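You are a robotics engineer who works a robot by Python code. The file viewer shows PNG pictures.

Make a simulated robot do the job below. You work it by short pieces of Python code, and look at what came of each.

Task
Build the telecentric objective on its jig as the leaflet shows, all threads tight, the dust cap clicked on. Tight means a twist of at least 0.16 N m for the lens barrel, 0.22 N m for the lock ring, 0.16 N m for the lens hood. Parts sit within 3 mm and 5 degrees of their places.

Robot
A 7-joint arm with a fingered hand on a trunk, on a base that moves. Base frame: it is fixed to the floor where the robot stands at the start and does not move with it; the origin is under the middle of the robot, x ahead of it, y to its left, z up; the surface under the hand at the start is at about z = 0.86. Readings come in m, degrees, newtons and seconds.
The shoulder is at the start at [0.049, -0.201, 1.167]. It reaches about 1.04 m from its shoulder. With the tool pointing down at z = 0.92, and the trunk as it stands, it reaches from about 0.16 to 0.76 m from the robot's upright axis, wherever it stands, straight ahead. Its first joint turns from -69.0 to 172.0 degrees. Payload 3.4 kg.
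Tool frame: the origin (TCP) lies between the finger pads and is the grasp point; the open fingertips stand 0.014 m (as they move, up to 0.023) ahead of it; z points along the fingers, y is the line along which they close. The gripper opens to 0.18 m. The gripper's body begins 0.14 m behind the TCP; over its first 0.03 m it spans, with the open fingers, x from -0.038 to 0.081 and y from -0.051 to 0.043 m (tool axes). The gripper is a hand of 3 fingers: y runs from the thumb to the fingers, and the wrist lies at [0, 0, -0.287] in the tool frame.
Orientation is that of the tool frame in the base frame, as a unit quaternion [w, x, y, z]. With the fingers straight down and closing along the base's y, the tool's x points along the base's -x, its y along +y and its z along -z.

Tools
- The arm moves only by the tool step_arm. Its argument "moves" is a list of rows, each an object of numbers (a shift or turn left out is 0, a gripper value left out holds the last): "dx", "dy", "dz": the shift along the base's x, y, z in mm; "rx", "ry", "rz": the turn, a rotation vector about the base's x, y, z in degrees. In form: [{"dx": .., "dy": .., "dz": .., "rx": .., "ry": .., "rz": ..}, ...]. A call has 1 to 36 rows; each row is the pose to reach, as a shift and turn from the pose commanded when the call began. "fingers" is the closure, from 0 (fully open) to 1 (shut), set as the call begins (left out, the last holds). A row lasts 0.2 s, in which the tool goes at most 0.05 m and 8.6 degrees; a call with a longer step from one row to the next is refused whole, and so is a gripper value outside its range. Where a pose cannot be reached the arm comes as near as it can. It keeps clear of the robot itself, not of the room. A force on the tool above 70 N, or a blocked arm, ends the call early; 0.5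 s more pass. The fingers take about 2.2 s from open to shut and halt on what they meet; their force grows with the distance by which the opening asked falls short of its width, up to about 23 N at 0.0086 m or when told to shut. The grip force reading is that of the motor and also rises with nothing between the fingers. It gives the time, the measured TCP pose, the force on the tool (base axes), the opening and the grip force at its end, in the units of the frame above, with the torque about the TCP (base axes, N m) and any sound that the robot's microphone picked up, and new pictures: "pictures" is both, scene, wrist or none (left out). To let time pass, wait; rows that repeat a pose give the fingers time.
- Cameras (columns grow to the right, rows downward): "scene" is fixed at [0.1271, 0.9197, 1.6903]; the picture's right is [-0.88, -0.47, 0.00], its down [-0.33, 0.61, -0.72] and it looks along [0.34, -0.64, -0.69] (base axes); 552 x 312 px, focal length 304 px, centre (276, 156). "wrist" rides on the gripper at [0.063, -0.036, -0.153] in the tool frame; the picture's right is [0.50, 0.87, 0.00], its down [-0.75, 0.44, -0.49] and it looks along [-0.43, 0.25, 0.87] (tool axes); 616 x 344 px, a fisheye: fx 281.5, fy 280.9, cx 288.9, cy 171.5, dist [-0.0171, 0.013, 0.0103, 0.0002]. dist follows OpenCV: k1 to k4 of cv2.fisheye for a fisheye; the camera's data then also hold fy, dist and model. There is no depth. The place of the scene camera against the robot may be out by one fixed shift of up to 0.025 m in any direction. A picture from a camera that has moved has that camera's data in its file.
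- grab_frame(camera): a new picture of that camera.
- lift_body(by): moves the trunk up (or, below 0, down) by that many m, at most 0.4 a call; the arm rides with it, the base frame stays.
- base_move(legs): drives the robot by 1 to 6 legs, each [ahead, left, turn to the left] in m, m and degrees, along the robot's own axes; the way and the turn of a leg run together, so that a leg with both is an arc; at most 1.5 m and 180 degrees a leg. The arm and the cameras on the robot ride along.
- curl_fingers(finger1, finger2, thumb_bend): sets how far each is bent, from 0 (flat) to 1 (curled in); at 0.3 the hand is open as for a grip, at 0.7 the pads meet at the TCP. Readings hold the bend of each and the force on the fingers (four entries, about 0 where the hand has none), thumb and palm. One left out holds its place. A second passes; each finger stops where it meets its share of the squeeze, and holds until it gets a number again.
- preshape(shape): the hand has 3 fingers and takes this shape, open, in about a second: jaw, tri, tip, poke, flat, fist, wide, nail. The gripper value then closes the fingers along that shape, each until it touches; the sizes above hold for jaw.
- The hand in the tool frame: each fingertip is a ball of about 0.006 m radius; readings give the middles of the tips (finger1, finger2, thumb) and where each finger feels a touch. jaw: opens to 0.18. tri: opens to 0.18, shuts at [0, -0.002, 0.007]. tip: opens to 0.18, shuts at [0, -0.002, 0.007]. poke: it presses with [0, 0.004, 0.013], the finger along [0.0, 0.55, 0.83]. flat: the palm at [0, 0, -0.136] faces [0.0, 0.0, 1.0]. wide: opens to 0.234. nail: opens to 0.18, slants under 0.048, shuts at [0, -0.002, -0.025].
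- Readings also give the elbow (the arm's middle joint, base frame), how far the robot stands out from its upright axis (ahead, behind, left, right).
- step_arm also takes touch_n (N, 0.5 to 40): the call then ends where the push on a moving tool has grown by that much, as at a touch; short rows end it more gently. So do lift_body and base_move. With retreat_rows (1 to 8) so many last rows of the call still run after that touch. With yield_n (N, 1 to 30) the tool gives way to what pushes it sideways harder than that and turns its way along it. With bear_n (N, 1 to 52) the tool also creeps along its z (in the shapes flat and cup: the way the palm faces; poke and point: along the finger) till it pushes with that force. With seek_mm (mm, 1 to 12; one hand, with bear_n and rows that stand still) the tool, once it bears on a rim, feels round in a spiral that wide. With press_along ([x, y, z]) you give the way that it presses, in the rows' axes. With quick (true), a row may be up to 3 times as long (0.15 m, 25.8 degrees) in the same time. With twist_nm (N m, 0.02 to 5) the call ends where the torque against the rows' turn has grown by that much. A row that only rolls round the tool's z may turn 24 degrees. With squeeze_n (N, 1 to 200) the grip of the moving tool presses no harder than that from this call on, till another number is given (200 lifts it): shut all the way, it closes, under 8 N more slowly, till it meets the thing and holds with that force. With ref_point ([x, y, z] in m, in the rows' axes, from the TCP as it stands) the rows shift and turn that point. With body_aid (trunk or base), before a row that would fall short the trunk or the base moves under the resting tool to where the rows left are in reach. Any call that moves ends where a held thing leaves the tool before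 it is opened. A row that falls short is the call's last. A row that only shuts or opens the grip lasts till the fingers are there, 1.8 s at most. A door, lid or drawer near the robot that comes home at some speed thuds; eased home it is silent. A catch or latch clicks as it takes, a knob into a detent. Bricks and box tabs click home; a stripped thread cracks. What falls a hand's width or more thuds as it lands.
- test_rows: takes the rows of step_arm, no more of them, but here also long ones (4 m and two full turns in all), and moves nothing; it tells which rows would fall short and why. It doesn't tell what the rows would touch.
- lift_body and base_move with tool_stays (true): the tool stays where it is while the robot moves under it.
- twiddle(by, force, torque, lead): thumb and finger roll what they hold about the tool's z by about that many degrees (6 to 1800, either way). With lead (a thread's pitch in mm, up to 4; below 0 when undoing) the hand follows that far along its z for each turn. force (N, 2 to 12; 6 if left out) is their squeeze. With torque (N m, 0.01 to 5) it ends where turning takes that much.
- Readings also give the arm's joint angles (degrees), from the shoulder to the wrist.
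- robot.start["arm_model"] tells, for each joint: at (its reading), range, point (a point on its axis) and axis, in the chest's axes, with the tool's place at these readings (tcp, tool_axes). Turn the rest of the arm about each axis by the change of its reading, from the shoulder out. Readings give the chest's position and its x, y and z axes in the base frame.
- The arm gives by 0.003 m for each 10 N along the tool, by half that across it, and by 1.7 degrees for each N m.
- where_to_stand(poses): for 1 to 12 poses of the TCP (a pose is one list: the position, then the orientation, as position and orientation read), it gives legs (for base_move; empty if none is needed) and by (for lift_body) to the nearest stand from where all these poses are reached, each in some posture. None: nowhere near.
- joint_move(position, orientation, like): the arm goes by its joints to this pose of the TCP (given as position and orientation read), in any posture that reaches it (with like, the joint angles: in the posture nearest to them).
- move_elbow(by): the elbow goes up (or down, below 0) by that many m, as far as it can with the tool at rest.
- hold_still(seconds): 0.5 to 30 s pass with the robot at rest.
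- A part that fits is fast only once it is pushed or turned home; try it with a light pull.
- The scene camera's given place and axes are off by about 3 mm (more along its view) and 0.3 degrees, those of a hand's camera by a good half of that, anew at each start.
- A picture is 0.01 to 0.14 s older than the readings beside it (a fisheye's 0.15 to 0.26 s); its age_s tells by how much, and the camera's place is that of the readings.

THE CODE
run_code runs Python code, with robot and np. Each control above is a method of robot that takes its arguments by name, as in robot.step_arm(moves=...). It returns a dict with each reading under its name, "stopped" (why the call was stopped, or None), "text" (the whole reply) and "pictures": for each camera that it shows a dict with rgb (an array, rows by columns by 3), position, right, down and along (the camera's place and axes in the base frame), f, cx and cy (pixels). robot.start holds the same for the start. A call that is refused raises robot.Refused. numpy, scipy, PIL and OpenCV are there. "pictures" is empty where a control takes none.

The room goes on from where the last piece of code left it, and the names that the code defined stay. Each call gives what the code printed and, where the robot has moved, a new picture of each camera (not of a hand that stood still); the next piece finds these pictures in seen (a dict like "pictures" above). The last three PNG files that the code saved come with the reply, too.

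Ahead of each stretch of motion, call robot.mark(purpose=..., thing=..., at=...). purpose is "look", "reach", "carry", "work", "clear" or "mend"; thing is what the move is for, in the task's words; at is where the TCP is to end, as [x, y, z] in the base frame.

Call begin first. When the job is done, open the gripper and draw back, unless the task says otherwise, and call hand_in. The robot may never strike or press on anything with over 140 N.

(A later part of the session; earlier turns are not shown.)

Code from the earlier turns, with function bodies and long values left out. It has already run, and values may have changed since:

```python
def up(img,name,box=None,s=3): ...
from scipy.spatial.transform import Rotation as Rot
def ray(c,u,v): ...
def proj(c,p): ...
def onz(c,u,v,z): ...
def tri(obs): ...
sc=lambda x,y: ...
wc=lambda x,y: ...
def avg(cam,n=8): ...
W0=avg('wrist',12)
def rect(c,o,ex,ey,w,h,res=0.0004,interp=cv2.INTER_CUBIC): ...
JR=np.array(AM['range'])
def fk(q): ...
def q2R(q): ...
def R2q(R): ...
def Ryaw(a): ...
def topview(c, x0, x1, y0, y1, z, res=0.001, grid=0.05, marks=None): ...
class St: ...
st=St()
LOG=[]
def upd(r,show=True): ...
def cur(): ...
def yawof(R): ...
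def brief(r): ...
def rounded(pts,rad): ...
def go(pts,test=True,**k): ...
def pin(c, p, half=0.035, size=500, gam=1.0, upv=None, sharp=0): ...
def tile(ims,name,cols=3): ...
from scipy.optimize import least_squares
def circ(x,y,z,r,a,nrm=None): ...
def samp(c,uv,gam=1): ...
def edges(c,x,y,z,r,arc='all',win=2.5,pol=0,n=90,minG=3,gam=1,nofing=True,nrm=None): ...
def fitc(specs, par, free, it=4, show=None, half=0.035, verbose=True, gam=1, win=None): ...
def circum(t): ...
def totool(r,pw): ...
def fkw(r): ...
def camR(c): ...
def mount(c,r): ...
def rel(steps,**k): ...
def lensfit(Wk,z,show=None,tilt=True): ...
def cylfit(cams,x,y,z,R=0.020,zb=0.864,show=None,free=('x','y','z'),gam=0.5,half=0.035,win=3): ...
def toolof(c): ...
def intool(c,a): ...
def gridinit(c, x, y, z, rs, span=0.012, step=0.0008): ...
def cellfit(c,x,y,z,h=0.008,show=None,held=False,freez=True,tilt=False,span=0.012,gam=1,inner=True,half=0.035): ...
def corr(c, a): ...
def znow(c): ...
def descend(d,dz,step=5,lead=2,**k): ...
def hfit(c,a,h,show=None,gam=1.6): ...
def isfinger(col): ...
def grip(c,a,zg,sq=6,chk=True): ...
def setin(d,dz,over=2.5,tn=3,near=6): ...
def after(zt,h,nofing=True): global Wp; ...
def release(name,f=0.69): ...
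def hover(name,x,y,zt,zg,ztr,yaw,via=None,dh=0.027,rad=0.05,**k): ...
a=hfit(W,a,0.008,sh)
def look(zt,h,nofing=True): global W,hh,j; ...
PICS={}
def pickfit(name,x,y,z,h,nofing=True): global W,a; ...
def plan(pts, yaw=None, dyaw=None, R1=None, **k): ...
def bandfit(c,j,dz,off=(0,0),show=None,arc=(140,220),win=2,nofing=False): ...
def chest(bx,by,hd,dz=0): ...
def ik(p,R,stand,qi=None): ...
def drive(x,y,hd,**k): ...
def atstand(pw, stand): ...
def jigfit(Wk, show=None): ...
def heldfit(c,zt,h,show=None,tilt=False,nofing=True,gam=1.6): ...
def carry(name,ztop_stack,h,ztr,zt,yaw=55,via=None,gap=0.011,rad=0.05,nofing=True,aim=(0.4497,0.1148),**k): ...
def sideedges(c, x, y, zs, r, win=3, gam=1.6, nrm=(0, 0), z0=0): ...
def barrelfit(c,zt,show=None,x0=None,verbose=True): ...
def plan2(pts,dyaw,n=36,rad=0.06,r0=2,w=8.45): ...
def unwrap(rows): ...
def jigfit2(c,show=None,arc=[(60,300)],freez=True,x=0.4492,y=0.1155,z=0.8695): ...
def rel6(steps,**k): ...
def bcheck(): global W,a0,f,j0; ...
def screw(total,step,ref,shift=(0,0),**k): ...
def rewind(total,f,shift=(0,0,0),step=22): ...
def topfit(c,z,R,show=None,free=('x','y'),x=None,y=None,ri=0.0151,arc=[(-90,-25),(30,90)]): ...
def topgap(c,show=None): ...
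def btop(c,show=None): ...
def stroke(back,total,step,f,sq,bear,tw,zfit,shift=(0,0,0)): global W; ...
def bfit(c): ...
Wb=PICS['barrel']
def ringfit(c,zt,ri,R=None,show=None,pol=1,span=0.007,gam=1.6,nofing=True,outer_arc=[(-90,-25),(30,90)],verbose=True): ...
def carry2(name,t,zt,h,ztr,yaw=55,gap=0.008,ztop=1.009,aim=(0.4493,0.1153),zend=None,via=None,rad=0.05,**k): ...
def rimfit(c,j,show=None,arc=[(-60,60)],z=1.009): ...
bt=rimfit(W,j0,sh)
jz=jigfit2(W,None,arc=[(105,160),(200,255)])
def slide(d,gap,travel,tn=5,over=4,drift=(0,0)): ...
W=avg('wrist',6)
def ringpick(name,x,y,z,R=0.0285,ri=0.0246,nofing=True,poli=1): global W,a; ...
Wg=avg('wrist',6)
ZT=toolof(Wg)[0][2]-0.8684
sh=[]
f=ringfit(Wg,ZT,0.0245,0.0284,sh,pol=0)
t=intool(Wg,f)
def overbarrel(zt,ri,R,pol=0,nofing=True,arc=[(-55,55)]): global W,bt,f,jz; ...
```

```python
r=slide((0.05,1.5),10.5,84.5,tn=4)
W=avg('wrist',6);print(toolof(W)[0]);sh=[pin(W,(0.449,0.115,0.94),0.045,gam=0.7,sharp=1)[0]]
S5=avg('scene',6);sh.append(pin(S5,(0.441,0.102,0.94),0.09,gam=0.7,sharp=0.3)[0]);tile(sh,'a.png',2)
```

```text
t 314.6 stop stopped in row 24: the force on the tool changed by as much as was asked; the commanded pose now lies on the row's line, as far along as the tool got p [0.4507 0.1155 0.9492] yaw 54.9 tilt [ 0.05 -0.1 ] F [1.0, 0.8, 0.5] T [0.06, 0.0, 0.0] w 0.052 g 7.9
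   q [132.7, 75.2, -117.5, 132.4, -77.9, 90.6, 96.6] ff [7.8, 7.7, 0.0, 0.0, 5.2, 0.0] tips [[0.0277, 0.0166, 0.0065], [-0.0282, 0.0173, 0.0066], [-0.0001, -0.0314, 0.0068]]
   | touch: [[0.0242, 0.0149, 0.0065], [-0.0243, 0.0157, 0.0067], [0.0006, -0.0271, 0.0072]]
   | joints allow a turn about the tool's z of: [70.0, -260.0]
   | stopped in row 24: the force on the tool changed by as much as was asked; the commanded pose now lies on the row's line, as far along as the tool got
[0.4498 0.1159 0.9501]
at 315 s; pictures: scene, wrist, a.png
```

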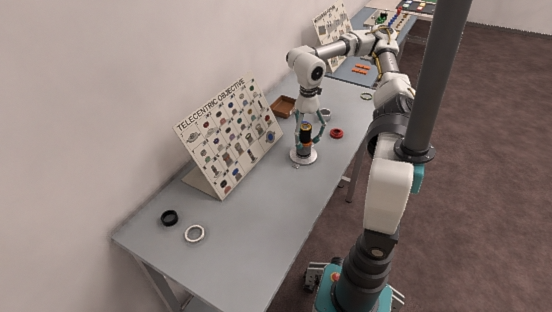

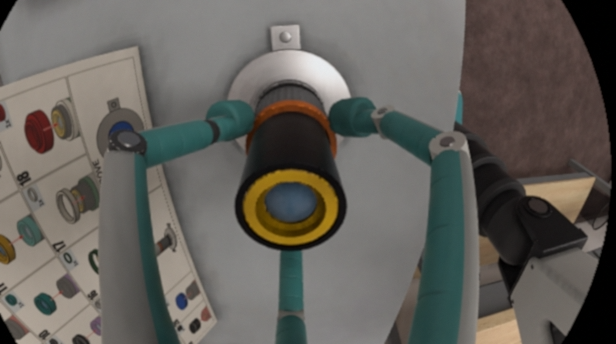

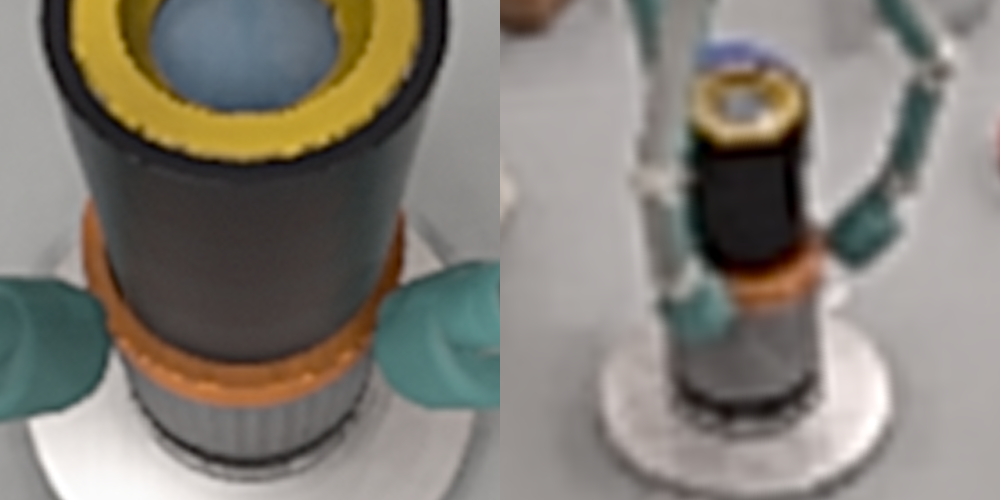

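```python
release('orange ring',0.585)
r=hover('silver sleeve',0.466,-0.159,0.896,0.889,1.065,50,dh=0.028,rad=0.035,test=True)
W=avg('wrist',8);PICS['silver']=W;sh=[]
x,y=gridinit(W,0.466,-0.159,0.896,[(0.0245,0,0,360),(0.0285,0,-85,85)],0.01,0.0005)
sp=[dict(c=W,r='ri',pol=1,gam=1.6,minG=1),dict(c=W,r='ri',z='zb',pol=-1,arc=[(-40,50)],gam=1.6,minG=0.5),dict(c=W,r='R',pol=-1,arc='far',gam=1.6,minG=0.5)]
g=fitc(sp,dict(x=x,y=y,z=0.896,ri=0.0245,R=0.0285,zb=0.8604),['x','y','z','ri','R'],it=8,show=sh,half=0.045,gam=0.7)
g2=fitc([dict(c=c,r='ri',pol=1,gam=1.6,minG=1,win=4) for c in (W,Wb,W0)],dict(x=g['x'],y=g['y'],z=g['z'],ri=g['ri']),['x','y','z','ri'],it=8,show=sh,half=0.045,gam=0.7)
print(intool(W,g)*1000,toolof(W)[0]);tile(sh,'a.png',4)
```

```text
test(22 rows): would fall short: row 9, 10, 11, 12, 13, 14, 15, 16, 17, 18, 19, 20 (row 9: joint 1, 6 at its end (1 is at the shoulder); short by 0.005 m and 0.0 degrees; another posture of the arm reaches the last pose; with body_aid the robot looks for a place from which the rows are in reach)
fingertips at the last pose, as now bent (base frame): [[0.425, -0.174, 0.917], [0.473, -0.116, 0.917], [0.499, -0.187
t 318.9 stop None p [ 0.4596 -0.0095  1.0647] yaw 53.1 tilt [0.15 0.2 ] F [-0.1, -0.7, -0.4] T [0.01, 0.0, 0.04] w 0.0745 g 0.0
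   q [142.2, 88.1, -106.4, 118.3, -73.6, 115.6, 77.3] ff [0.0, 0.0, 0.0, 0.1, 0.0, 0.1] tips [[0.0377, 0.0215, 0.0068], [-0.037, 0.0215, 0.0069], [-0.0003, -0.0441, 0.0077]]
   | out of reach, approached as far as the arm can: row 9 (row 9: joint 1, 6 at its end (1 is at the shoulder); short by 0.006 m and 0.0 degrees)
   | joints allow a turn about the tool's z of: [90.0, -240.0]
numpy/_core/fromnumeric.py:3860: RuntimeWarning: Mean of empty slice.
  return _methods._mean(a, axis=axis, dtype=dtype,
numpy/_core/_methods.py:144: RuntimeWarning: invalid value encountered in scalar divide
  ret = ret.dtype.type(ret / rcount)
{'x': 0.456, 'y': -0.169, 'z': 0.896, 'ri': 0.0245, 'R': 0.0285, 'zb': 0.8604} n [0, 0, 0] med|res| px nan
{'x': 0.46766, 'y': -0.16077, 'z': 0.89452, 'ri': 0.02417} n [0, 62, 90] med|res| px 0.10
[130.0715 -92.4409 169.4232] [ 0.46   -0.0099  1.0658]
at 319 s; pictures: scene, wrist, a.png
```

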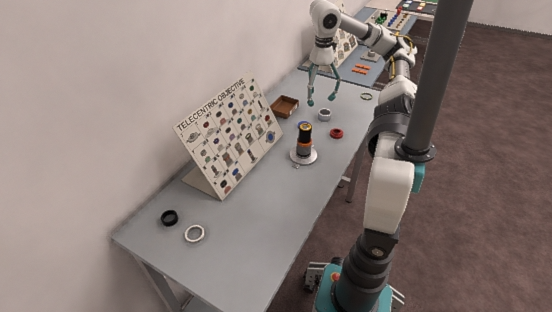

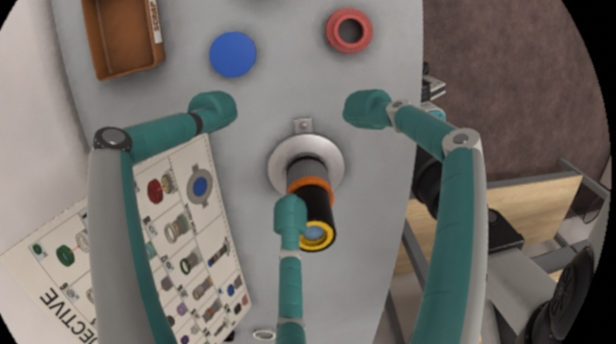

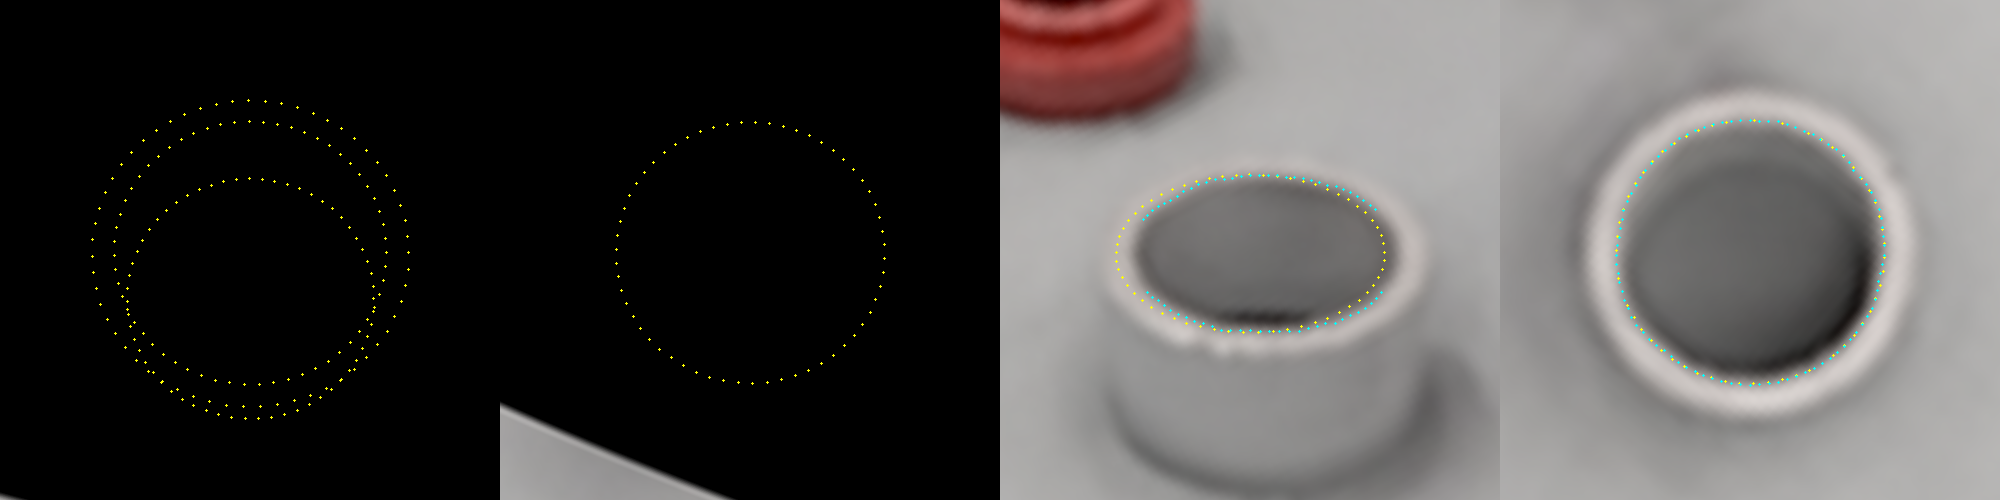

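```python
print(JR)
S=avg('scene',6);W=avg('wrist',4)
from PIL import Image
Image.fromarray(np.clip(S['rgb'],0,255).astype(np.uint8)).resize((1104,624),Image.LANCZOS).save('s.png')
Image.fromarray(np.clip(W['rgb'],0,255).astype(np.uint8)).resize((1232,688),Image.LANCZOS).save('w.png')
print({k:v for k,v in st.r.items() if k not in('pictures','text')})
```

```text
[[ -66.  170.]
 [ -23.  147.]
 [-147.  147.]
 [   2.  144.]
 [-164.  164.]
 [-115.  115.]
 [-172.  172.]]
{'stopped': None, 't': 318.9, 'position': [0.4596, -0.0095, 1.0647], 'orientation': [0.002, -0.447, 0.895, 0.001], 'wrist_force': [-0.1, -0.7, -0.4], 'torque': [0.01, 0.0, 0.04], 'gripper_width': 0.0745, 'grasp_force': 0.0, 'shape': 'jaw', 'bend': [0.54, 0.54, 0.53], 'finger forces': [0.0, 0.0, 0.0, 0.1, 0.0, 0.1], 'fingertips': [[0.0377, 0.0215, 0.0068], [-0.037, 0.0215, 0.0069], [-0.0003, -0.0441, 0.0077]], 'joint angles': [142.2, 88.1, -106.4, 118.3, -73.6, 115.6, 77.3], 'elbow': [0.24, -0.2351, 1.1963], 'out of reach, approached as far as the arm can': 'row 9 (row 9: joint 1, 6 at its end (1 is at the shoulder); short by 0.006 m and 0.0 degrees)', "joints allow a turn about the tool's z of": [90.0, -240.0], 'trunk travel left (down, up)': [-0.274, 0.268], 'robot x, y, heading': [0.0844, 0.3352, 6.5], 'stands out': [0.424, 0.265, 0.257, 0.662], 'chest position': [0.1183, 0.333, 1.1691], 'chest axes': [[0.9887, 0.1146, -0.0964], [-0.1145, 0.9934, 0.006], [0.0965, 0.0051, 0.9953]]}
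at 319 s; pictures: s.png, w.png
```

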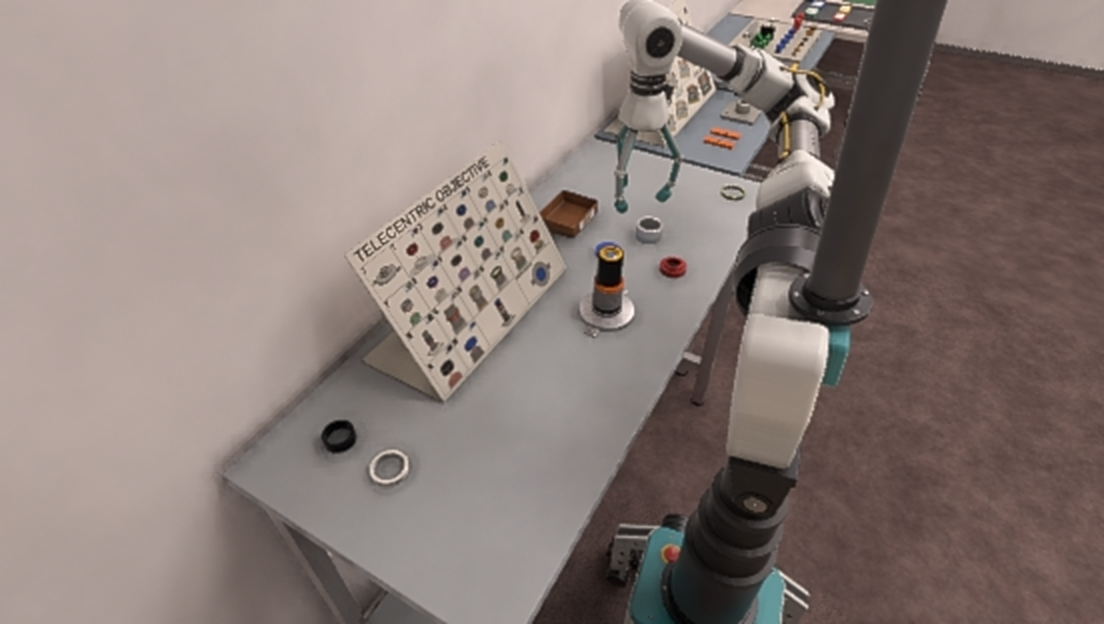

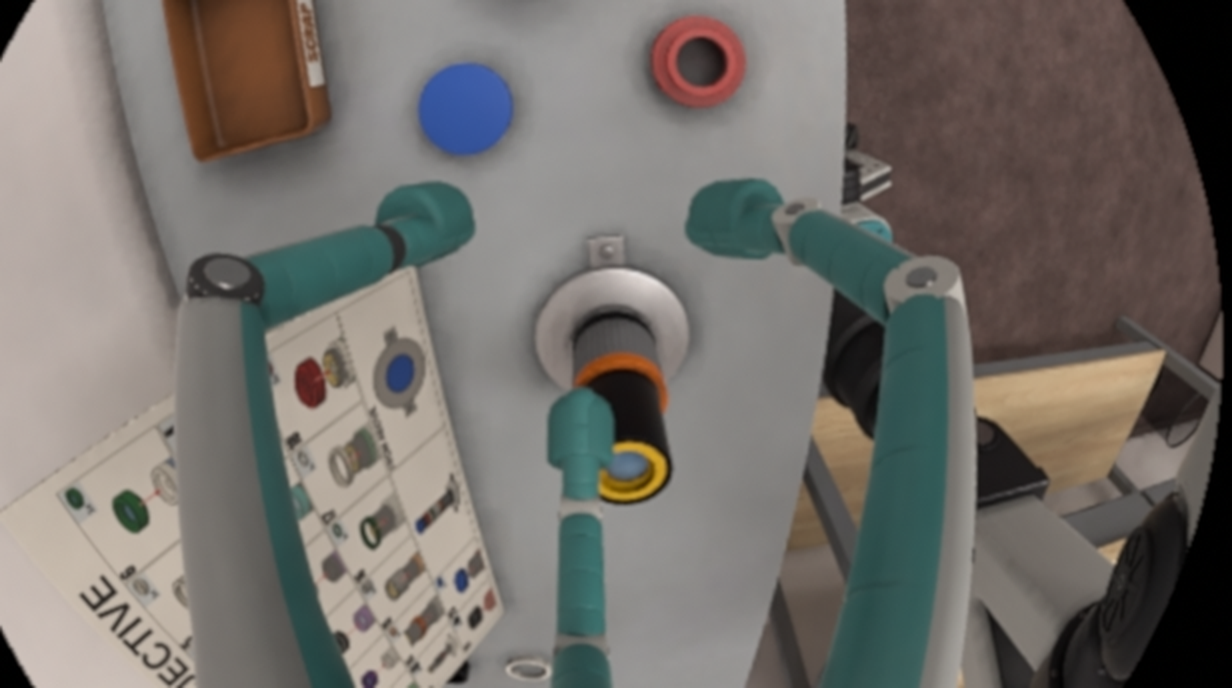

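```python
t=go([(0.466,-0.150,0.95),(0.466,-0.160,0.922)],yaw=45,rad=0.04,hold=3,test='only')
def q_of(yaw):
    q=Rot.from_matrix(Ryaw(yaw)).as_quat();return [float(q[3]),float(q[0]),float(q[1]),float(q[2])]
P={'silver':(0.466,-0.16,0.889),'green':(0.348,-0.4225,0.874),'greenhov':(0.348,-0.4225,0.93),'white':(0.5976,0.602,0.874),'red':(0.375,-0.068,0.876),'redhov':(0.375,-0.068,0.93),'hood':(0.7075,0.5955,0.877),'cap':(0.523,-0.058,0.874),'jighi':(0.4493,0.1153,1.09),'jig':(0.4493,0.1153,1.0)}
for n,p in P.items():
    print(n,ik(p,Ryaw(50),(0.0844,0.3352,6.5)),ik(p,Ryaw(50),(0.0844,0.3352,6.5,0.1)))
print(robot.where_to_stand(poses=[list(p)+q_of(50) for p in P.values()])['text'])
```

```text
test(11 rows): would fall short: row 2, 3, 4, 5 (row 2: joint 1, 6 at its end (1 is at the shoulder); short by 0.024 m and 1.0 degrees; another posture of the arm reaches the last pose; with body_aid the robot looks for a place from which the rows are in reach)
fingertips at the last pose, as now bent (base frame): [[0.424, -0.171, 0.916], [0.477, -0.118, 0.916], [0.497, -0.191, 0.915]]
silver (array([104., 107., -95., 108., -91.,  94.,  48.]), 0.0) (array([ 84., 105., -95., 107., -92.,  74.,  48.]), 0.0)
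green (array([ 116.,  118.,  -95.,   73., -103.,   99.,    1.]), 0.0) (array([ 55., 113., -95.,  72., -57.,  56.,  -5.]), 0.0)
greenhov (array([ 132.,  117.,  -91.,   73., -117.,  115.,   -3.]), 0.0) (array([ 83., 117., -95.,  72., -80.,  76.,   1.]), 0.0)
white (array([ 98.,  -5., -95.,  61., -85.,  87., 113.]), 0.0) (array([ 88.,  -6., -95.,  59., -95.,  82., 112.]), 0.0)
red (array([102., 116., -95., 132., -92.,  93.,  62.]), 0.0) (array([ 77., 112., -95., 129., -99.,  68.,  65.]), 0.0)
redhov (array([116., 115., -95., 131., -87., 106.,  63.]), 0.0) (array([ 90., 115., -95., 131., -95.,  81.,  62.]), 0.0)
hood (array([ 97., -13., -95.,  32., -85.,  88.,  91.]), 0.0) (array([ 88., -14., -95.,  27., -91.,  82.,  89.]), 0.0)
cap (array([100.,  93., -95., 111., -90.,  89.,  65.]), 0.0) (array([ 84.,  90., -95., 109., -95.,  75.,  66.]), 0.0)
jighi (array([132.,  71., -95., 123., -64., 108., 102.]), 0.0) (array([118.,  76., -95., 130., -75.,  99., 102.]), 0.0)
jig (array([119.,  76., -95., 129., -74., 100., 102.]), 0.0) (array([104.,  78., -95., 133., -87.,  91., 101.]), 0.0)
legs: [[0.075, 0.0, 0.0]]
by: -0.1
at 319 s; pictures: scene, wrist
```

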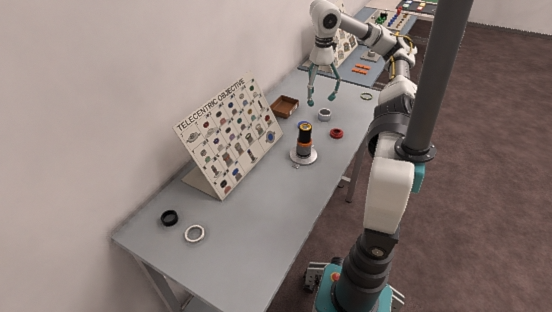

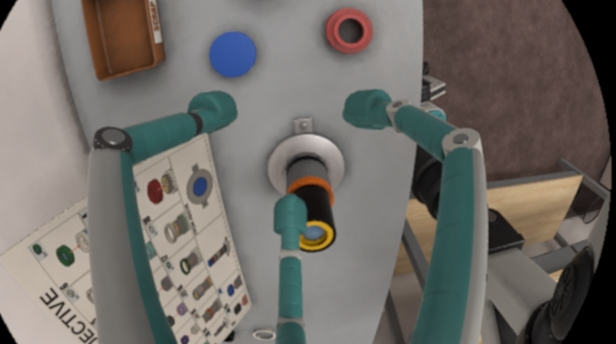

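```python
for stand in [(0.05,0.05,0),(0.05,0.10,0),(0.055,0.14,2),(0.06,0.15,0),(0.07,0.18,0)]:
    bx,by,h=st.r['robot x, y, heading'];rot=lambda a:np.array([[np.cos(np.radians(a)),-np.sin(np.radians(a))],[np.sin(np.radians(a)),np.cos(np.radians(a))]])
    hand=np.array(stand[:2])+rot(stand[2]-h)@(cur()[0][:2]-np.array([bx,by]))
    print(stand,'hand rides to',hand.round(3))
    for n in ['silver','greenhov','redhov','cap','jighi']:
        print('   ',n,ik(P[n],Ryaw(45),stand))
Q=np.array([l['joint angles'] for l in LOG]);print(Q.min(0),Q.max(0))
for l in LOG:
    if l['joint angles'][1]>70: print(l['t'],l['position'],l['joint angles'],l['robot x, y, heading'])
```

```text
(0.05, 0.05, 0) hand rides to [ 0.384 -0.335]
    silver (array([101.,  63., -95., 120., -88.,  89., 103.]), 0.0)
    greenhov (array([113., 108., -95., 120., -89., 103.,  57.]), 0.0)
    redhov (array([109.,  50., -95., 134., -81.,  88., 128.]), 0.0)
    cap (array([ 99.,  44., -95., 108., -89.,  87., 109.]), 0.0)
    jighi (array([127.,  18., -95.,  99., -60.,  90., 125.]), 0.0)
(0.05, 0.1, 0) hand rides to [ 0.384 -0.285]
    silver (array([101.,  70., -95., 120., -88.,  89.,  94.]), 0.0)
    greenhov (array([114., 110., -95., 113., -91., 104.,  48.]), 0.0)
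    redhov (array([108.,  60., -95., 135., -81.,  90., 120.]), 0.0)
    cap (array([ 99.,  51., -95., 110., -89.,  87., 104.]), 0.0)
    jighi (array([127.,  26., -95., 104., -61.,  92., 123.]), 0.0)
(0.055, 0.14, 2) hand rides to [ 0.402 -0.233]
    silver (array([101.,  79., -95., 120., -89.,  90.,  88.]), 0.0)
    greenhov (array([117., 114., -95., 108., -94., 107.,  40.]), 0.0)
    redhov (array([109.,  72., -95., 137., -81.,  92., 113.]), 0.0)
    cap (array([ 99.,  60., -95., 112., -89.,  87., 100.]), 0.0)
    jighi (array([127.,  34., -95., 109., -61.,  94., 122.]), 0.0)
(0.06, 0.15, 0) hand rides to [ 0.394 -0.235]
    silver (array([101.,  78., -95., 119., -89.,  90.,  86.]), 0.0)
    greenhov (array([116., 112., -95., 106., -94., 106.,  39.]), 0.0)
    redhov (array([109.,  71., -95., 137., -81.,  92., 111.]), 0.0)
    cap (array([ 99.,  59., -95., 112., -89.,  87.,  98.]), 0.0)
    jighi (array([127.,  34., -95., 110., -61.,  93., 121.]), 0.0)
(0.07, 0.18, 0) hand rides to [ 0.404 -0.205]
    silver (array([102.,  83., -95., 119., -89.,  91.,  81.]), 0.0)
    greenhov (array([118., 113., -95., 102., -95., 107.,  33.]), 0.0)
    redhov (array([109.,  78., -95., 138., -82.,  94., 105.]), 0.0)
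    cap (array([ 99.,  64., -95., 113., -89.,  88.,  95.]), 0.0)
    jighi (array([128.,  39., -95., 113., -61.,  94., 120.]), 0.0)
[ 100.3   -8.1 -134.    50.   -90.3   55.  -124.7] [151.5  88.4 -85.9 137.  -34.8 115.6 174. ]
78.4 [0.4285, -0.4488, 0.9007] [104.0, 86.8, -94.5, 105.2, -89.2, 94.1, 78.2] [0.0006, -0.0024, 0.1]
79.9 [0.4274, -0.4493, 0.8768] [101.7, 87.1, -95.5, 105.4, -90.3, 90.9, 78.2] [0.0006, -0.0024, 0.1]
81.4 [0.4274, -0.4493, 0.8765] [101.7, 87.1, -95.6, 105.4, -90.3, 90.8, 78.2] [0.0006, -0.0024, 0.1]
96.1 [0.3189, -0.2308, 0.909] [103.8, 72.9, -92.9, 137.0, -85.0, 91.9, 99.3] [0.0006, -0.0024, 0.1]
97.8 [0.3188, -0.2309, 0.8801] [100.3, 72.8, -94.6, 136.9, -89.2, 89.2, 98.7] [0.0006, -0.0024, 0.1]
99.3 [0.319, -0.2309, 0.88] [100.3, 72.8, -94.6, 136.9, -89.3, 89.2, 98.8] [0.0006, -0.0024, 0.1]
275.4 [0.4325, -0.327, 0.9369] [132.3, 87.5, -117.7, 119.2, -84.8, 97.3, 66.5] [0.0542, 0.0531, 0.2]
277.8 [0.4339, -0.3288, 0.8977] [128.0, 88.3, -119.4, 119.6, -88.3, 92.3, 66.0] [0.0542, 0.0531, 0.2]
279.3 [0.4339, -0.3288, 0.8975] [128.0, 88.4, -119.4, 119.6, -88.3, 92.3, 66.0] [0.0542, 0.0531, 0.2]
309.3 [0.4502, 0.115, 1.0318] [140.1, 72.9, -112.2, 127.8, -67.9, 98.9, 95.6] [0.0844, 0.3352, 6.5]
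314.6 [0.4507, 0.1155, 0.9492] [132.7, 75.2, -117.5, 132.4, -77.9, 90.6, 96.6] [0.0844, 0.3352, 6.5]
315.9 [0.4505, 0.1154, 0.9497] [132.6, 75.0, -117.5, 132.4, -77.9, 90.5, 96.7] [0.0844, 0.3352, 6.5]
318.9 [0.4596, -0.0095, 1.0647] [142.2, 88.1, -106.4, 118.3, -73.6, 115.6, 77.3] [0.0844, 0.3352, 6.5]
at 319 s; pictures: none, as the robot has not moved
```

```python
def tst(pts):
    p0,R0=cur();y0=yawof(R0);rows=[]
    for q in pts:
        d=(np.array(q[:3])-p0)*1000;rows.append(dict(dx=float(d[0]),dy=float(d[1]),dz=float(d[2]),rz=float(q[3]-y0) if len(q)>3 else 0.))
    t=robot.test_rows(moves=rows);print(t['text'].split('fingertips')[0]);return t
t=tst([(0.4596,-0.03,0.96),(0.466,-0.16,0.922),(0.466,-0.16,0.889),(0.466,-0.16,0.93),(0.455,0.0,1.0),(0.45,0.05,1.06),(0.449,0.115,1.06)])
print(t.keys())
t=tst([(0.4596,-0.03,0.96),(0.466,-0.16,0.93),(0.348,-0.4225,0.91),(0.348,-0.4225,0.874),(0.348,-0.4225,0.91),(0.455,0.0,0.96),(0.45,0.04,1.04),(0.449,0.115,1.04)])
t=tst([(0.4596,-0.03,0.96),(0.375,-0.068,0.91),(0.375,-0.068,0.876),(0.375,-0.068,0.91),(0.45,0.04,1.04),(0.449,0.115,1.05)])
t=tst([(0.4596,-0.03,0.96),(0.523,-0.058,0.91),(0.523,-0.058,0.876),(0.523,-0.058,0.91),(0.46,0.04,1.07),(0.449,0.115,1.08)])
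```

```text
every row is in reach

dict_keys(['stopped', 'text', 'every row is in reach', 'fingertips at the last pose, as now bent (base frame)', 'pictures'])
every row is in reach

every row is in reach

every row is in reach
at 319 s; pictures: scene, wrist
```

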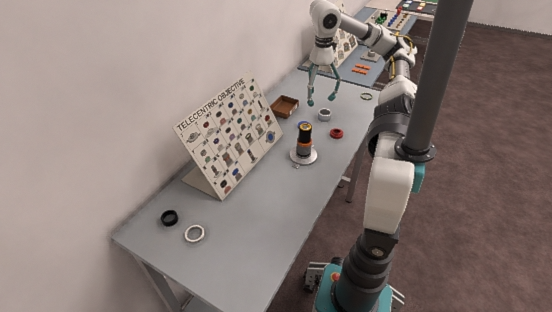

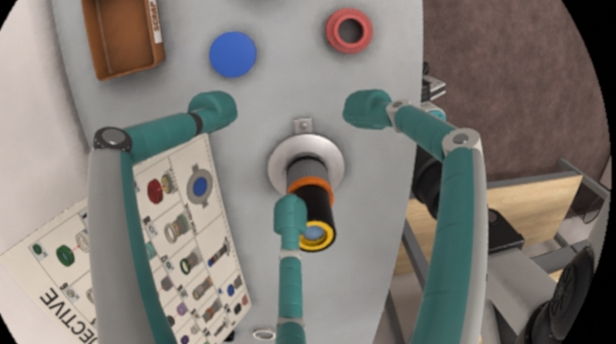

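```python
def go2(pts,**k):
    pk={a:k.pop(a) for a in list(k) if a in('yaw','dyaw','R1','v','w','rad','nmin','rspan','hold')}
    rows=plan(pts,**pk)
    t=robot.test_rows(moves=rows)
    if 'every row is in reach' not in t['text']:
        print('NOT MOVED',len(rows),t['text'][:500]);return None
    return upd(robot.step_arm(moves=rows,**k))
robot.mark(purpose='reach',thing='silver sleeve',at=[0.466,-0.160,0.889])
r=go2([(0.461,-0.035,0.975),(0.466,-0.160,0.945),(0.466,-0.160,0.922)],yaw=53,rad=0.05,hold=3)
if r: ringpick('silver',0.466,-0.160,0.895)
```

```text
t 321.3 stop None p [ 0.4666 -0.1595  0.9213] yaw 53.1 tilt [0.2 0.1] F [0.0, 0.2, 0.0] T [0.01, -0.01, 0.01] w 0.0745 g 0.2
   q [117.3, 107.0, -99.2, 109.3, -92.4, 103.0, 46.0] ff [0.1, 0.0, 0.0, 0.0, 0.0, 0.1] tips [[0.0377, 0.0215, 0.0068], [-0.037, 0.0215, 0.0069], [-0.0003, -0.0441, 0.0077]]
   | mean force: [0.37, 0.15, -0.05]
   | joints allow a turn about the tool's z of: [120.0, -210.0]
{'x': 0.46813, 'y': -0.16151, 'z': 0.895, 'R': 0.02868, 'ri': 0.02414} n [42, 90] med|res| px 0.10
[-0.6054 -2.828  26.2326] [ 0.4654 -0.1603  0.9212]
at 321 s; pictures: scene, wrist, a.png
```

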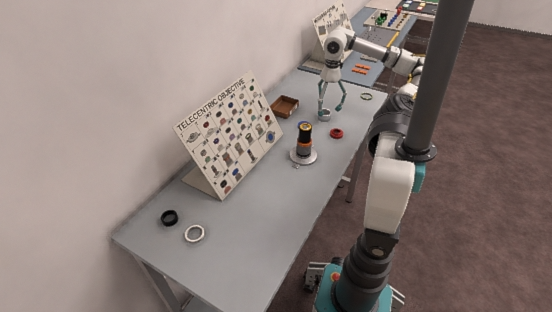

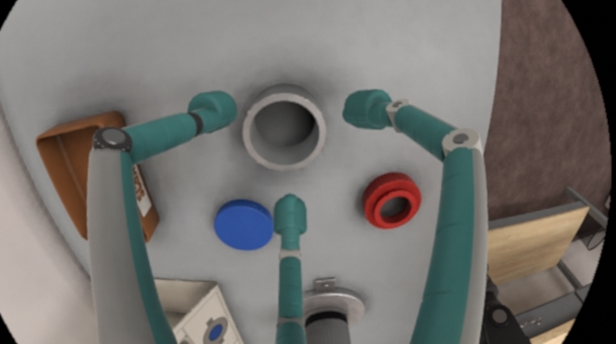

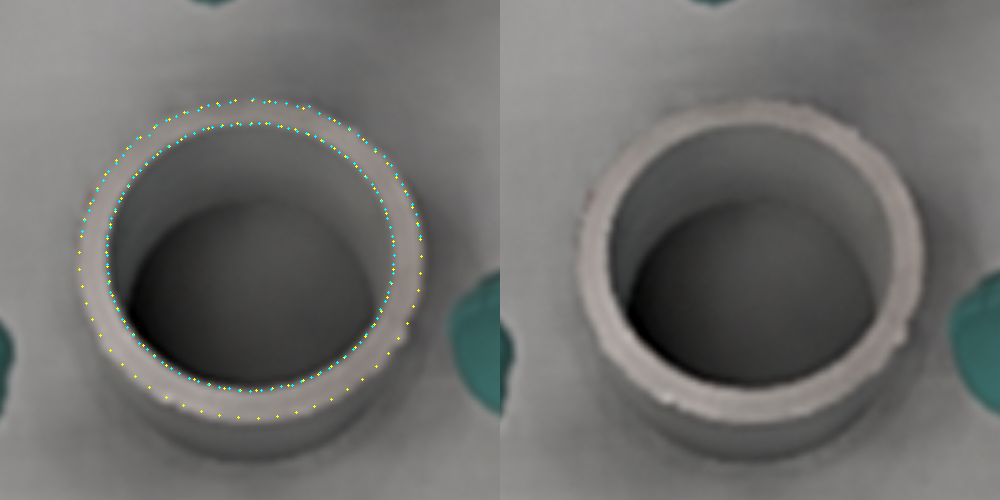

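```python
import cv2
im=pin(W,(a['x'],a['y'],0.88),0.05,gam=0.7,sharp=1)[0];tile([im],'a.png',1)
```

```text
at 321 s; pictures: a.png
```

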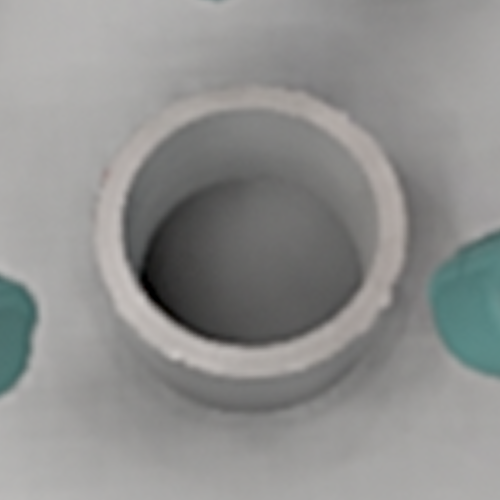

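```python
ok=grip(W,a,0.888,6)
if ok:
    W=avg('wrist',8);sh=[]
    zt=toolof(W)[0][2]-0.895;print('zt',zt)
    f=ringfit(W,zt,0.0242,0.0286,sh);tile(sh,'a.png',1);print(circum(st.r['fingertips']))
```

```text
corr [ 2.5436 -2.1549]
t 323.8 stop None p [ 0.4683 -0.1626  0.89  ] yaw 53.1 tilt [0.2 0.1] F [0.2, 0.1, -0.2] T [0.03, 0.0, 0.0] w 0.0745 g 0.0
   q [114.7, 107.6, -102.1, 109.0, -93.7, 97.7, 45.3] ff [0.1, 0.1, 0.1, 0.1, 0.0, 0.0] tips [[0.0377, 0.0215, 0.0068], [-0.037, 0.0215, 0.0069], [-0.0003, -0.0441, 0.0077]]
   | joints allow a turn about the tool's z of: [120.0, -210.0]
still there? 0.97
t 325.3 stop None p [ 0.4688 -0.1627  0.8901] yaw 53.1 tilt [0.2 0.1] F [0.0, -0.8, 0.5] T [0.02, 0.01, 0.01] w 0.0547 g 6.2
   q [114.7, 107.5, -102.1, 108.9, -93.7, 97.7, 45.3] ff [5.0, 5.5, 0.0, 0.0, 5.7, 0.0] tips [[0.0278, 0.0166, 0.0077], [-0.0305, 0.0177, 0.0071], [0.0005, -0.0321, 0.0072]]
   | mean force: [0.17, -0.16, -0.06]
   | touch: [[0.0246, 0.0148, 0.007], [-0.026, 0.0166, 0.0076], [-0.001, -0.0281, 0.0076]]
   | joints allow a turn about the tool's z of: [120.0, -210.0]
zt -0.005713761929017069
ring fixed z [-0.0568  1.6385 -5.7147] scale [ 0.0823  1.551  -6.0861] tilt [-0.7  0.5] base [ 0.4669 -0.1626  0.895 ]
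(array([-0.0017,  0.0011]), np.float64(0.033278277668822784))
at 325 s; pictures: scene, wrist, a.png
```

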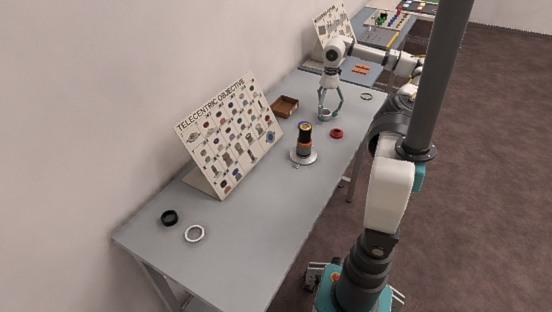

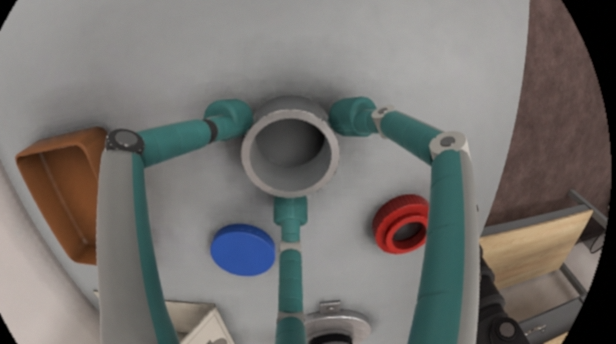

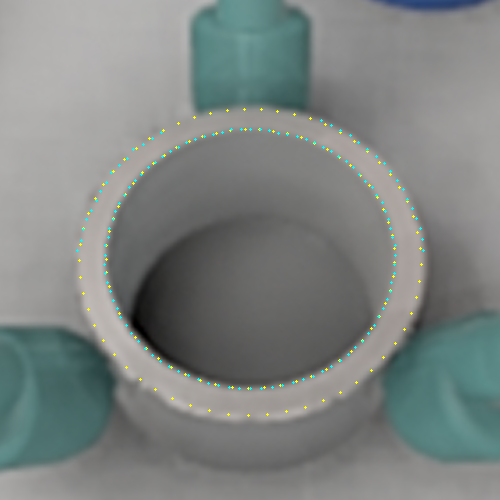

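```python
t=intool(W,f).copy();t[2]=0;zt_s=-0.0057
o=Ryaw(55)@t;x,y=0.4493-o[0],0.1153-o[1]
robot.mark(purpose='carry',thing='silver sleeve',at=[float(x),float(y),0.9735])
p=cur()[0]
r=go2([(p[0],p[1],0.94),(0.455,-0.03,1.01),(0.452,0.015,1.059),(x,y,1.059),(x,y,1.0465)],yaw=55,rad=0.035,hold=3)
if r: overbarrel(zt_s,0.0242,0.0286)
```

```text
t 328.7 stop None p [0.4503 0.1145 1.0465] yaw 54.9 tilt [-0.1  -0.05] F [0.7, -0.5, -1.1] T [-0.02, 0.0, 0.03] w 0.0537 g 5.8
   q [121.5, 72.9, -89.9, 126.8, -68.6, 105.4, 98.5] ff [4.4, 5.6, 0.0, 0.1, 5.5, 0.0] tips [[0.0278, 0.0166, 0.0077], [-0.0311, 0.0179, 0.007], [0.0005, -0.0321, 0.0072]]
   | mean force: [0.13, 0.15, -1.16]
   | touch: [[0.0237, 0.0133, 0.0071], [-0.027, 0.016, 0.0066], [-0.0013, -0.028, 0.007]]
   | joints allow a turn about the tool's z of: [70.0, -270.0]
ring fixed z [-0.5757  1.4884 -5.7008] scale [-0.5046  1.4404 -5.8873] tilt [0.6 0.7] base [0.448  0.1154 1.0517]
{'x': 0.44847, 'y': 0.11529, 'z': 0.86777, 'R': 0.055} n [28] med|res| px 0.10
{'x': 0.45425, 'y': 0.12153, 'z': 1.00749, 'R': 0.02, 'ri': 0.0151} n [18, 37] med|res| px 0.42
{'x': 0.44786, 'y': 0.11522, 'z': 1.00779, 'R': 0.0238} n [28] med|res| px 0.02
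jig - ring 0.46 -0.14
rim - ring -0.15 -0.21
yellow - ring 6.23 6.1
ring top over barrel 43.92630398910088
at 329 s; pictures: scene, wrist, a.png
```

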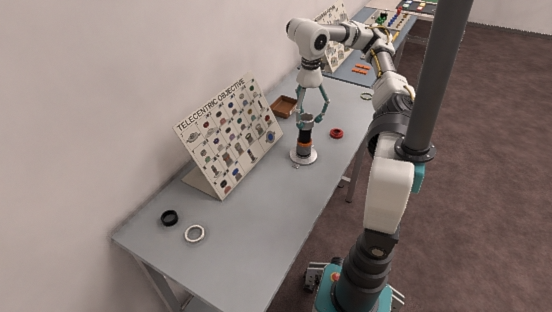

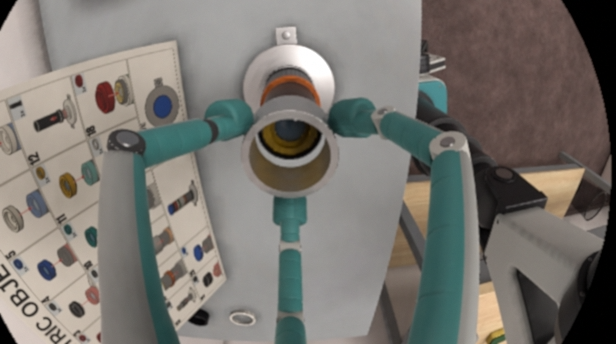

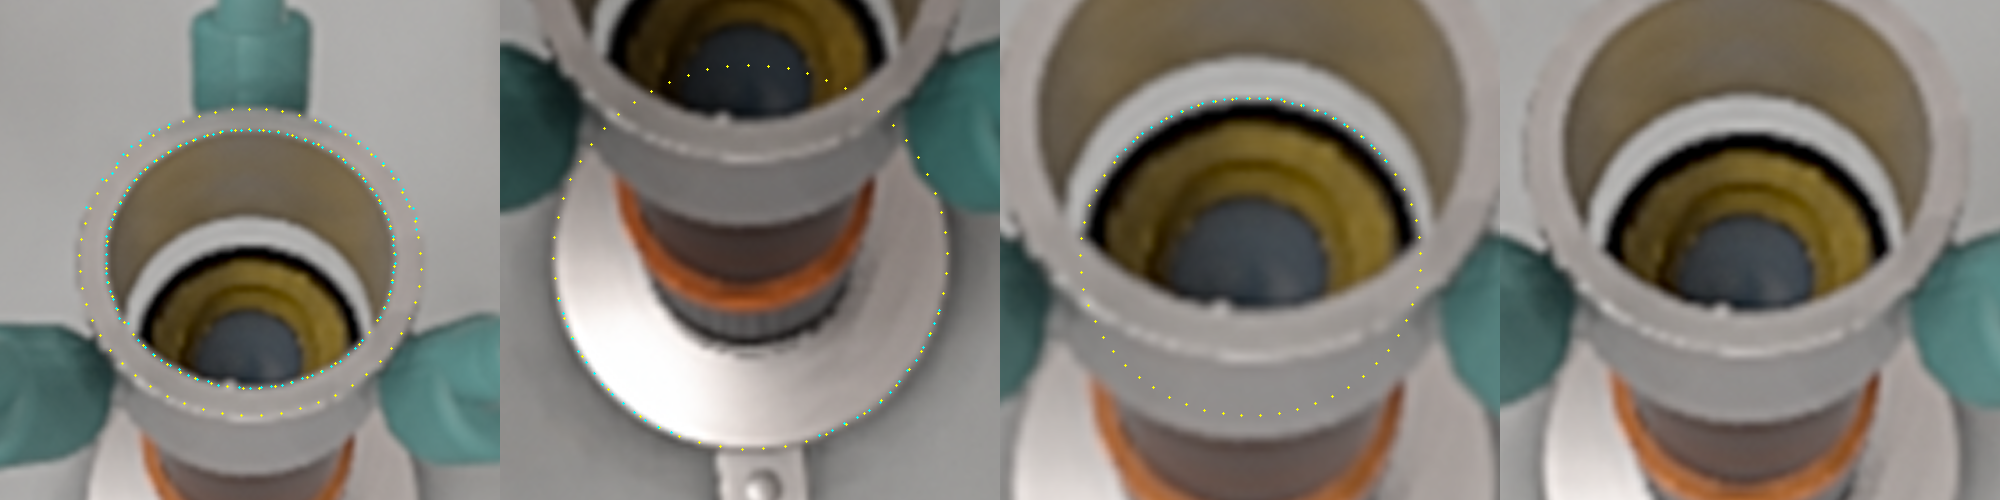

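```python
r=slide((0.1,-0.15),9.0,73.5,tn=5)
W=avg('wrist',6);print(toolof(W)[0])
```

```text
t 333.6 stop stopped in row 22: the force on the tool changed by as much as was asked; the commanded pose now lies on the row's line, as far along as the tool got p [0.4506 0.1163 0.9748] yaw 54.9 tilt [-0.1  -0.05] F [-0.2, -0.7, -0.9] T [0.01, -0.04, -0.02] w 0.0534 g 5.8
   q [113.7, 75.7, -92.8, 131.2, -76.9, 98.5, 98.1] ff [4.4, 5.7, 0.1, 0.0, 6.4, 0.0] tips [[0.0278, 0.0166, 0.0077], [-0.0303, 0.0164, 0.0067], [0.0005, -0.0321, 0.0072]]
   | touch: [[0.0242, 0.0141, 0.007], [-0.0269, 0.0154, 0.0073], [-0.0009, -0.0275, 0.0073]]
   | joints allow a turn about the tool's z of: [70.0, -270.0]
   | stopped in row 22: the force on the tool changed by as much as was asked; the commanded pose now lies on the row's line, as far along as the tool got
[0.4505 0.1153 0.9745]
at 334 s; pictures: scene, wrist
```

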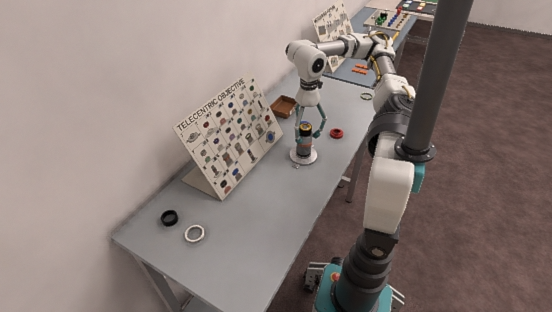

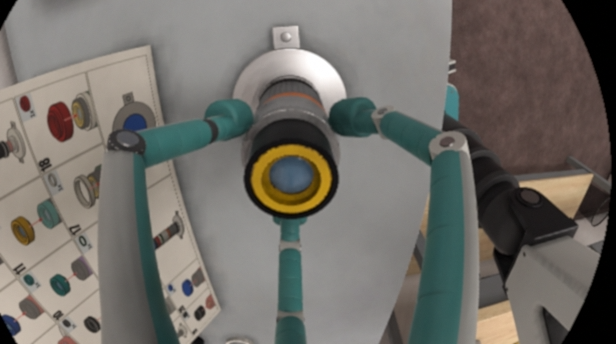

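```python
S=avg('scene',10)
tile([pin(S,(0.4493,0.1153,0.95),0.09,sharp=1)[0],pin(W,(0.4493,0.1153,0.96),0.05,gam=0.8,sharp=1)[0]],'a.png',2)
```

```text
at 334 s; pictures: a.png
```

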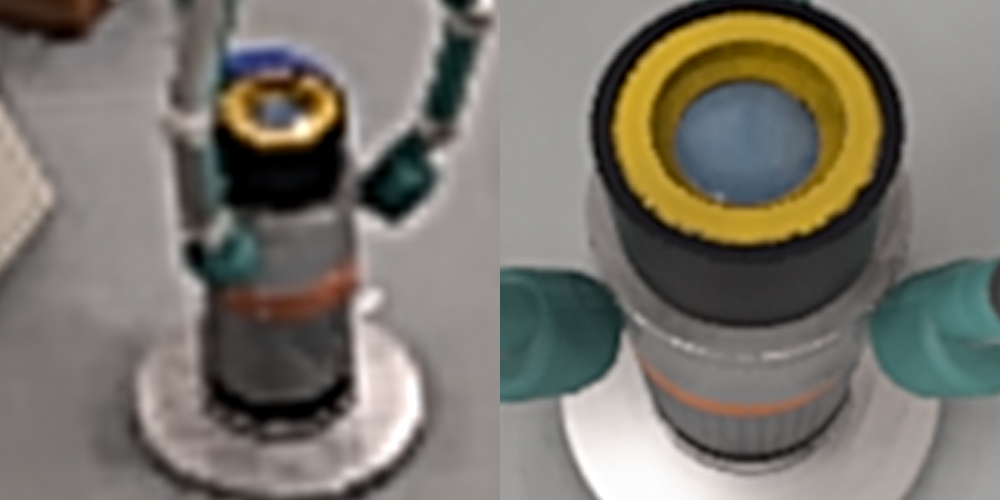

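```python
r=release('silver sleeve',0.585)
robot.mark(purpose='reach',thing='green LED ring',at=[0.348,-0.4225,0.874])
p=cur()[0]
r=go2([(p[0],p[1],1.04),(0.448,0.025,1.04),(0.43,-0.10,0.965),(0.348,-0.4225,0.915),(0.348,-0.4225,0.897)],yaw=55,rad=0.03,hold=3)
if r:
    W=avg('wrist',8);PICS['green']=W
    tile([pin(W,(0.348,-0.4225,0.868),0.045,sharp=1)[0]],'a.png',1)
```

```text
t 340.1 stop None p [ 0.3472 -0.4239  0.8958] yaw 54.9 tilt [ 0.05 -0.1 ] F [0.6, 0.0, 0.2] T [-0.03, 0.01, 0.02] w 0.0736 g 0.0
   q [92.6, 118.6, -86.0, 74.4, -89.5, 91.6, -2.3] ff [0.1, 0.1, 0.1, 0.1, 0.0, 0.0] tips [[0.0368, 0.022, 0.0068], [-0.0372, 0.0219, 0.0068], [-0.0005, -0.0425, 0.0075]]
   | mean force: [-0.33, 0.06, -0.38]
   | joints allow a turn about the tool's z of: [170.0, -160.0]
at 340 s; pictures: scene, wrist, a.png
```

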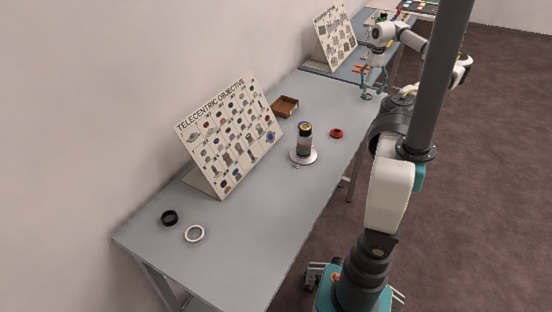

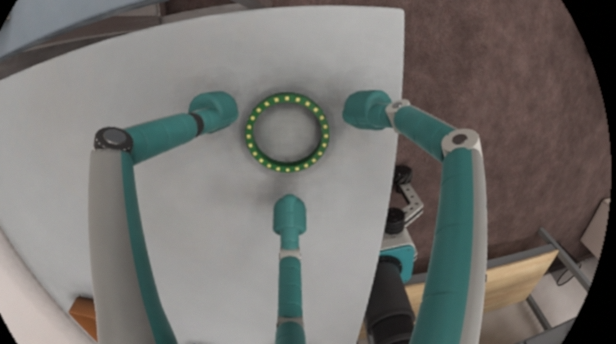

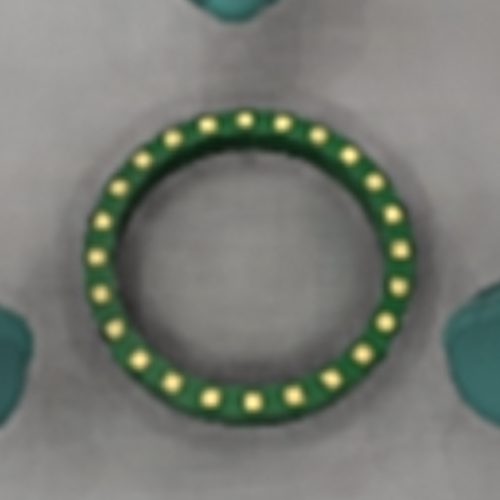

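```python
from scipy import ndimage as ndi
def leds(c,g,rad=60):
    im=c['rgb'].astype(float);y=im[...,0]-0.0*im[...,2]
    s=ndi.gaussian_filter(im[...,0]+im[...,1]-2*im[...,2],0.9);u0=proj(c,g)
    mx=(ndi.maximum_filter(s,7)==s)&(s>70);V,U=np.nonzero(mx);out=[]
    for u,v in zip(U,V):
        d=np.hypot(u-u0[0],v-u0[1])
        if 22<d<rad:
            w=np.clip(s[v-3:v+4,u-3:u+4]-0.55*s[v,u],0,None);gy,gx=np.mgrid[-3:4,-3:4];out.append((u+(w*gx).sum()/w.sum(),v+(w*gy).sum()/w.sum()))
    return np.array(out)
def ledfit(c,g,rd=None,free_tilt=False):
    U=leds(c,g)
    def res(v):
        x,y=v[:2];z=g[2] if rd is None else v[2];r=v[2] if rd is None else rd
        n=np.array([v[3],v[4],1]) if free_tilt else np.array([0,0,1.]);n=n/np.linalg.norm(n);o=[]
        for u in U:
            o_,d=ray(c,*u);t=((np.array([x,y,z])-o_)@n)/(d@n);o.append((np.linalg.norm(o_+t*d-np.array([x,y,z]))-r)*1000)
        return np.array(o)
    v0=[g[0],g[1],0.0265 if rd is None else g[2]]+([0,0] if free_tilt else [])
    o=least_squares(res,v0,loss='cauchy',f_scale=0.2,x_scale=[.001]*3+([.01]*2 if free_tilt else []));print('n',len(U),'fit',o.x.round(5),'res',np.abs(o.fun).mean().round(3));return o.x
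v=ledfit(W,np.array([0.348,-0.4225,0.868]))
sh=[]
sp=[dict(c=W,r='R',arc=[(-70,70)],gam=1.6,minG=1,nofing=False,win=2),dict(c=W,r='R',z=0.8604,arc=[(110,250)],gam=1.6,minG=1,nofing=False,win=2),
    dict(c=W,r='ri',z=0.8604,arc=[(-65,65)],gam=1.6,minG=1,nofing=False,win=2),dict(c=W,r='ri',arc=[(115,245)],gam=1.6,minG=1,nofing=False,win=2)]
a=fitc(sp,dict(x=v[0],y=v[1],z=0.868,R=0.0286,ri=0.0243),['x','y','z','R','ri'],it=6,show=sh,half=0.042)
print(intool(W,a)*1000,toolof(W)[0]);tile(sh,'a.png',1)
```

```text
n 24 fit [ 0.3476 -0.4231  0.0273] res 0.029
{'x': 0.34765, 'y': -0.42327, 'z': 0.86889, 'R': 0.02808, 'ri': 0.02468} n [16, 8, 33, 13] med|res| px 0.10
[-1.4485  0.005  28.395 ] [ 0.3468 -0.4245  0.8973]
at 340 s; pictures: a.png
```

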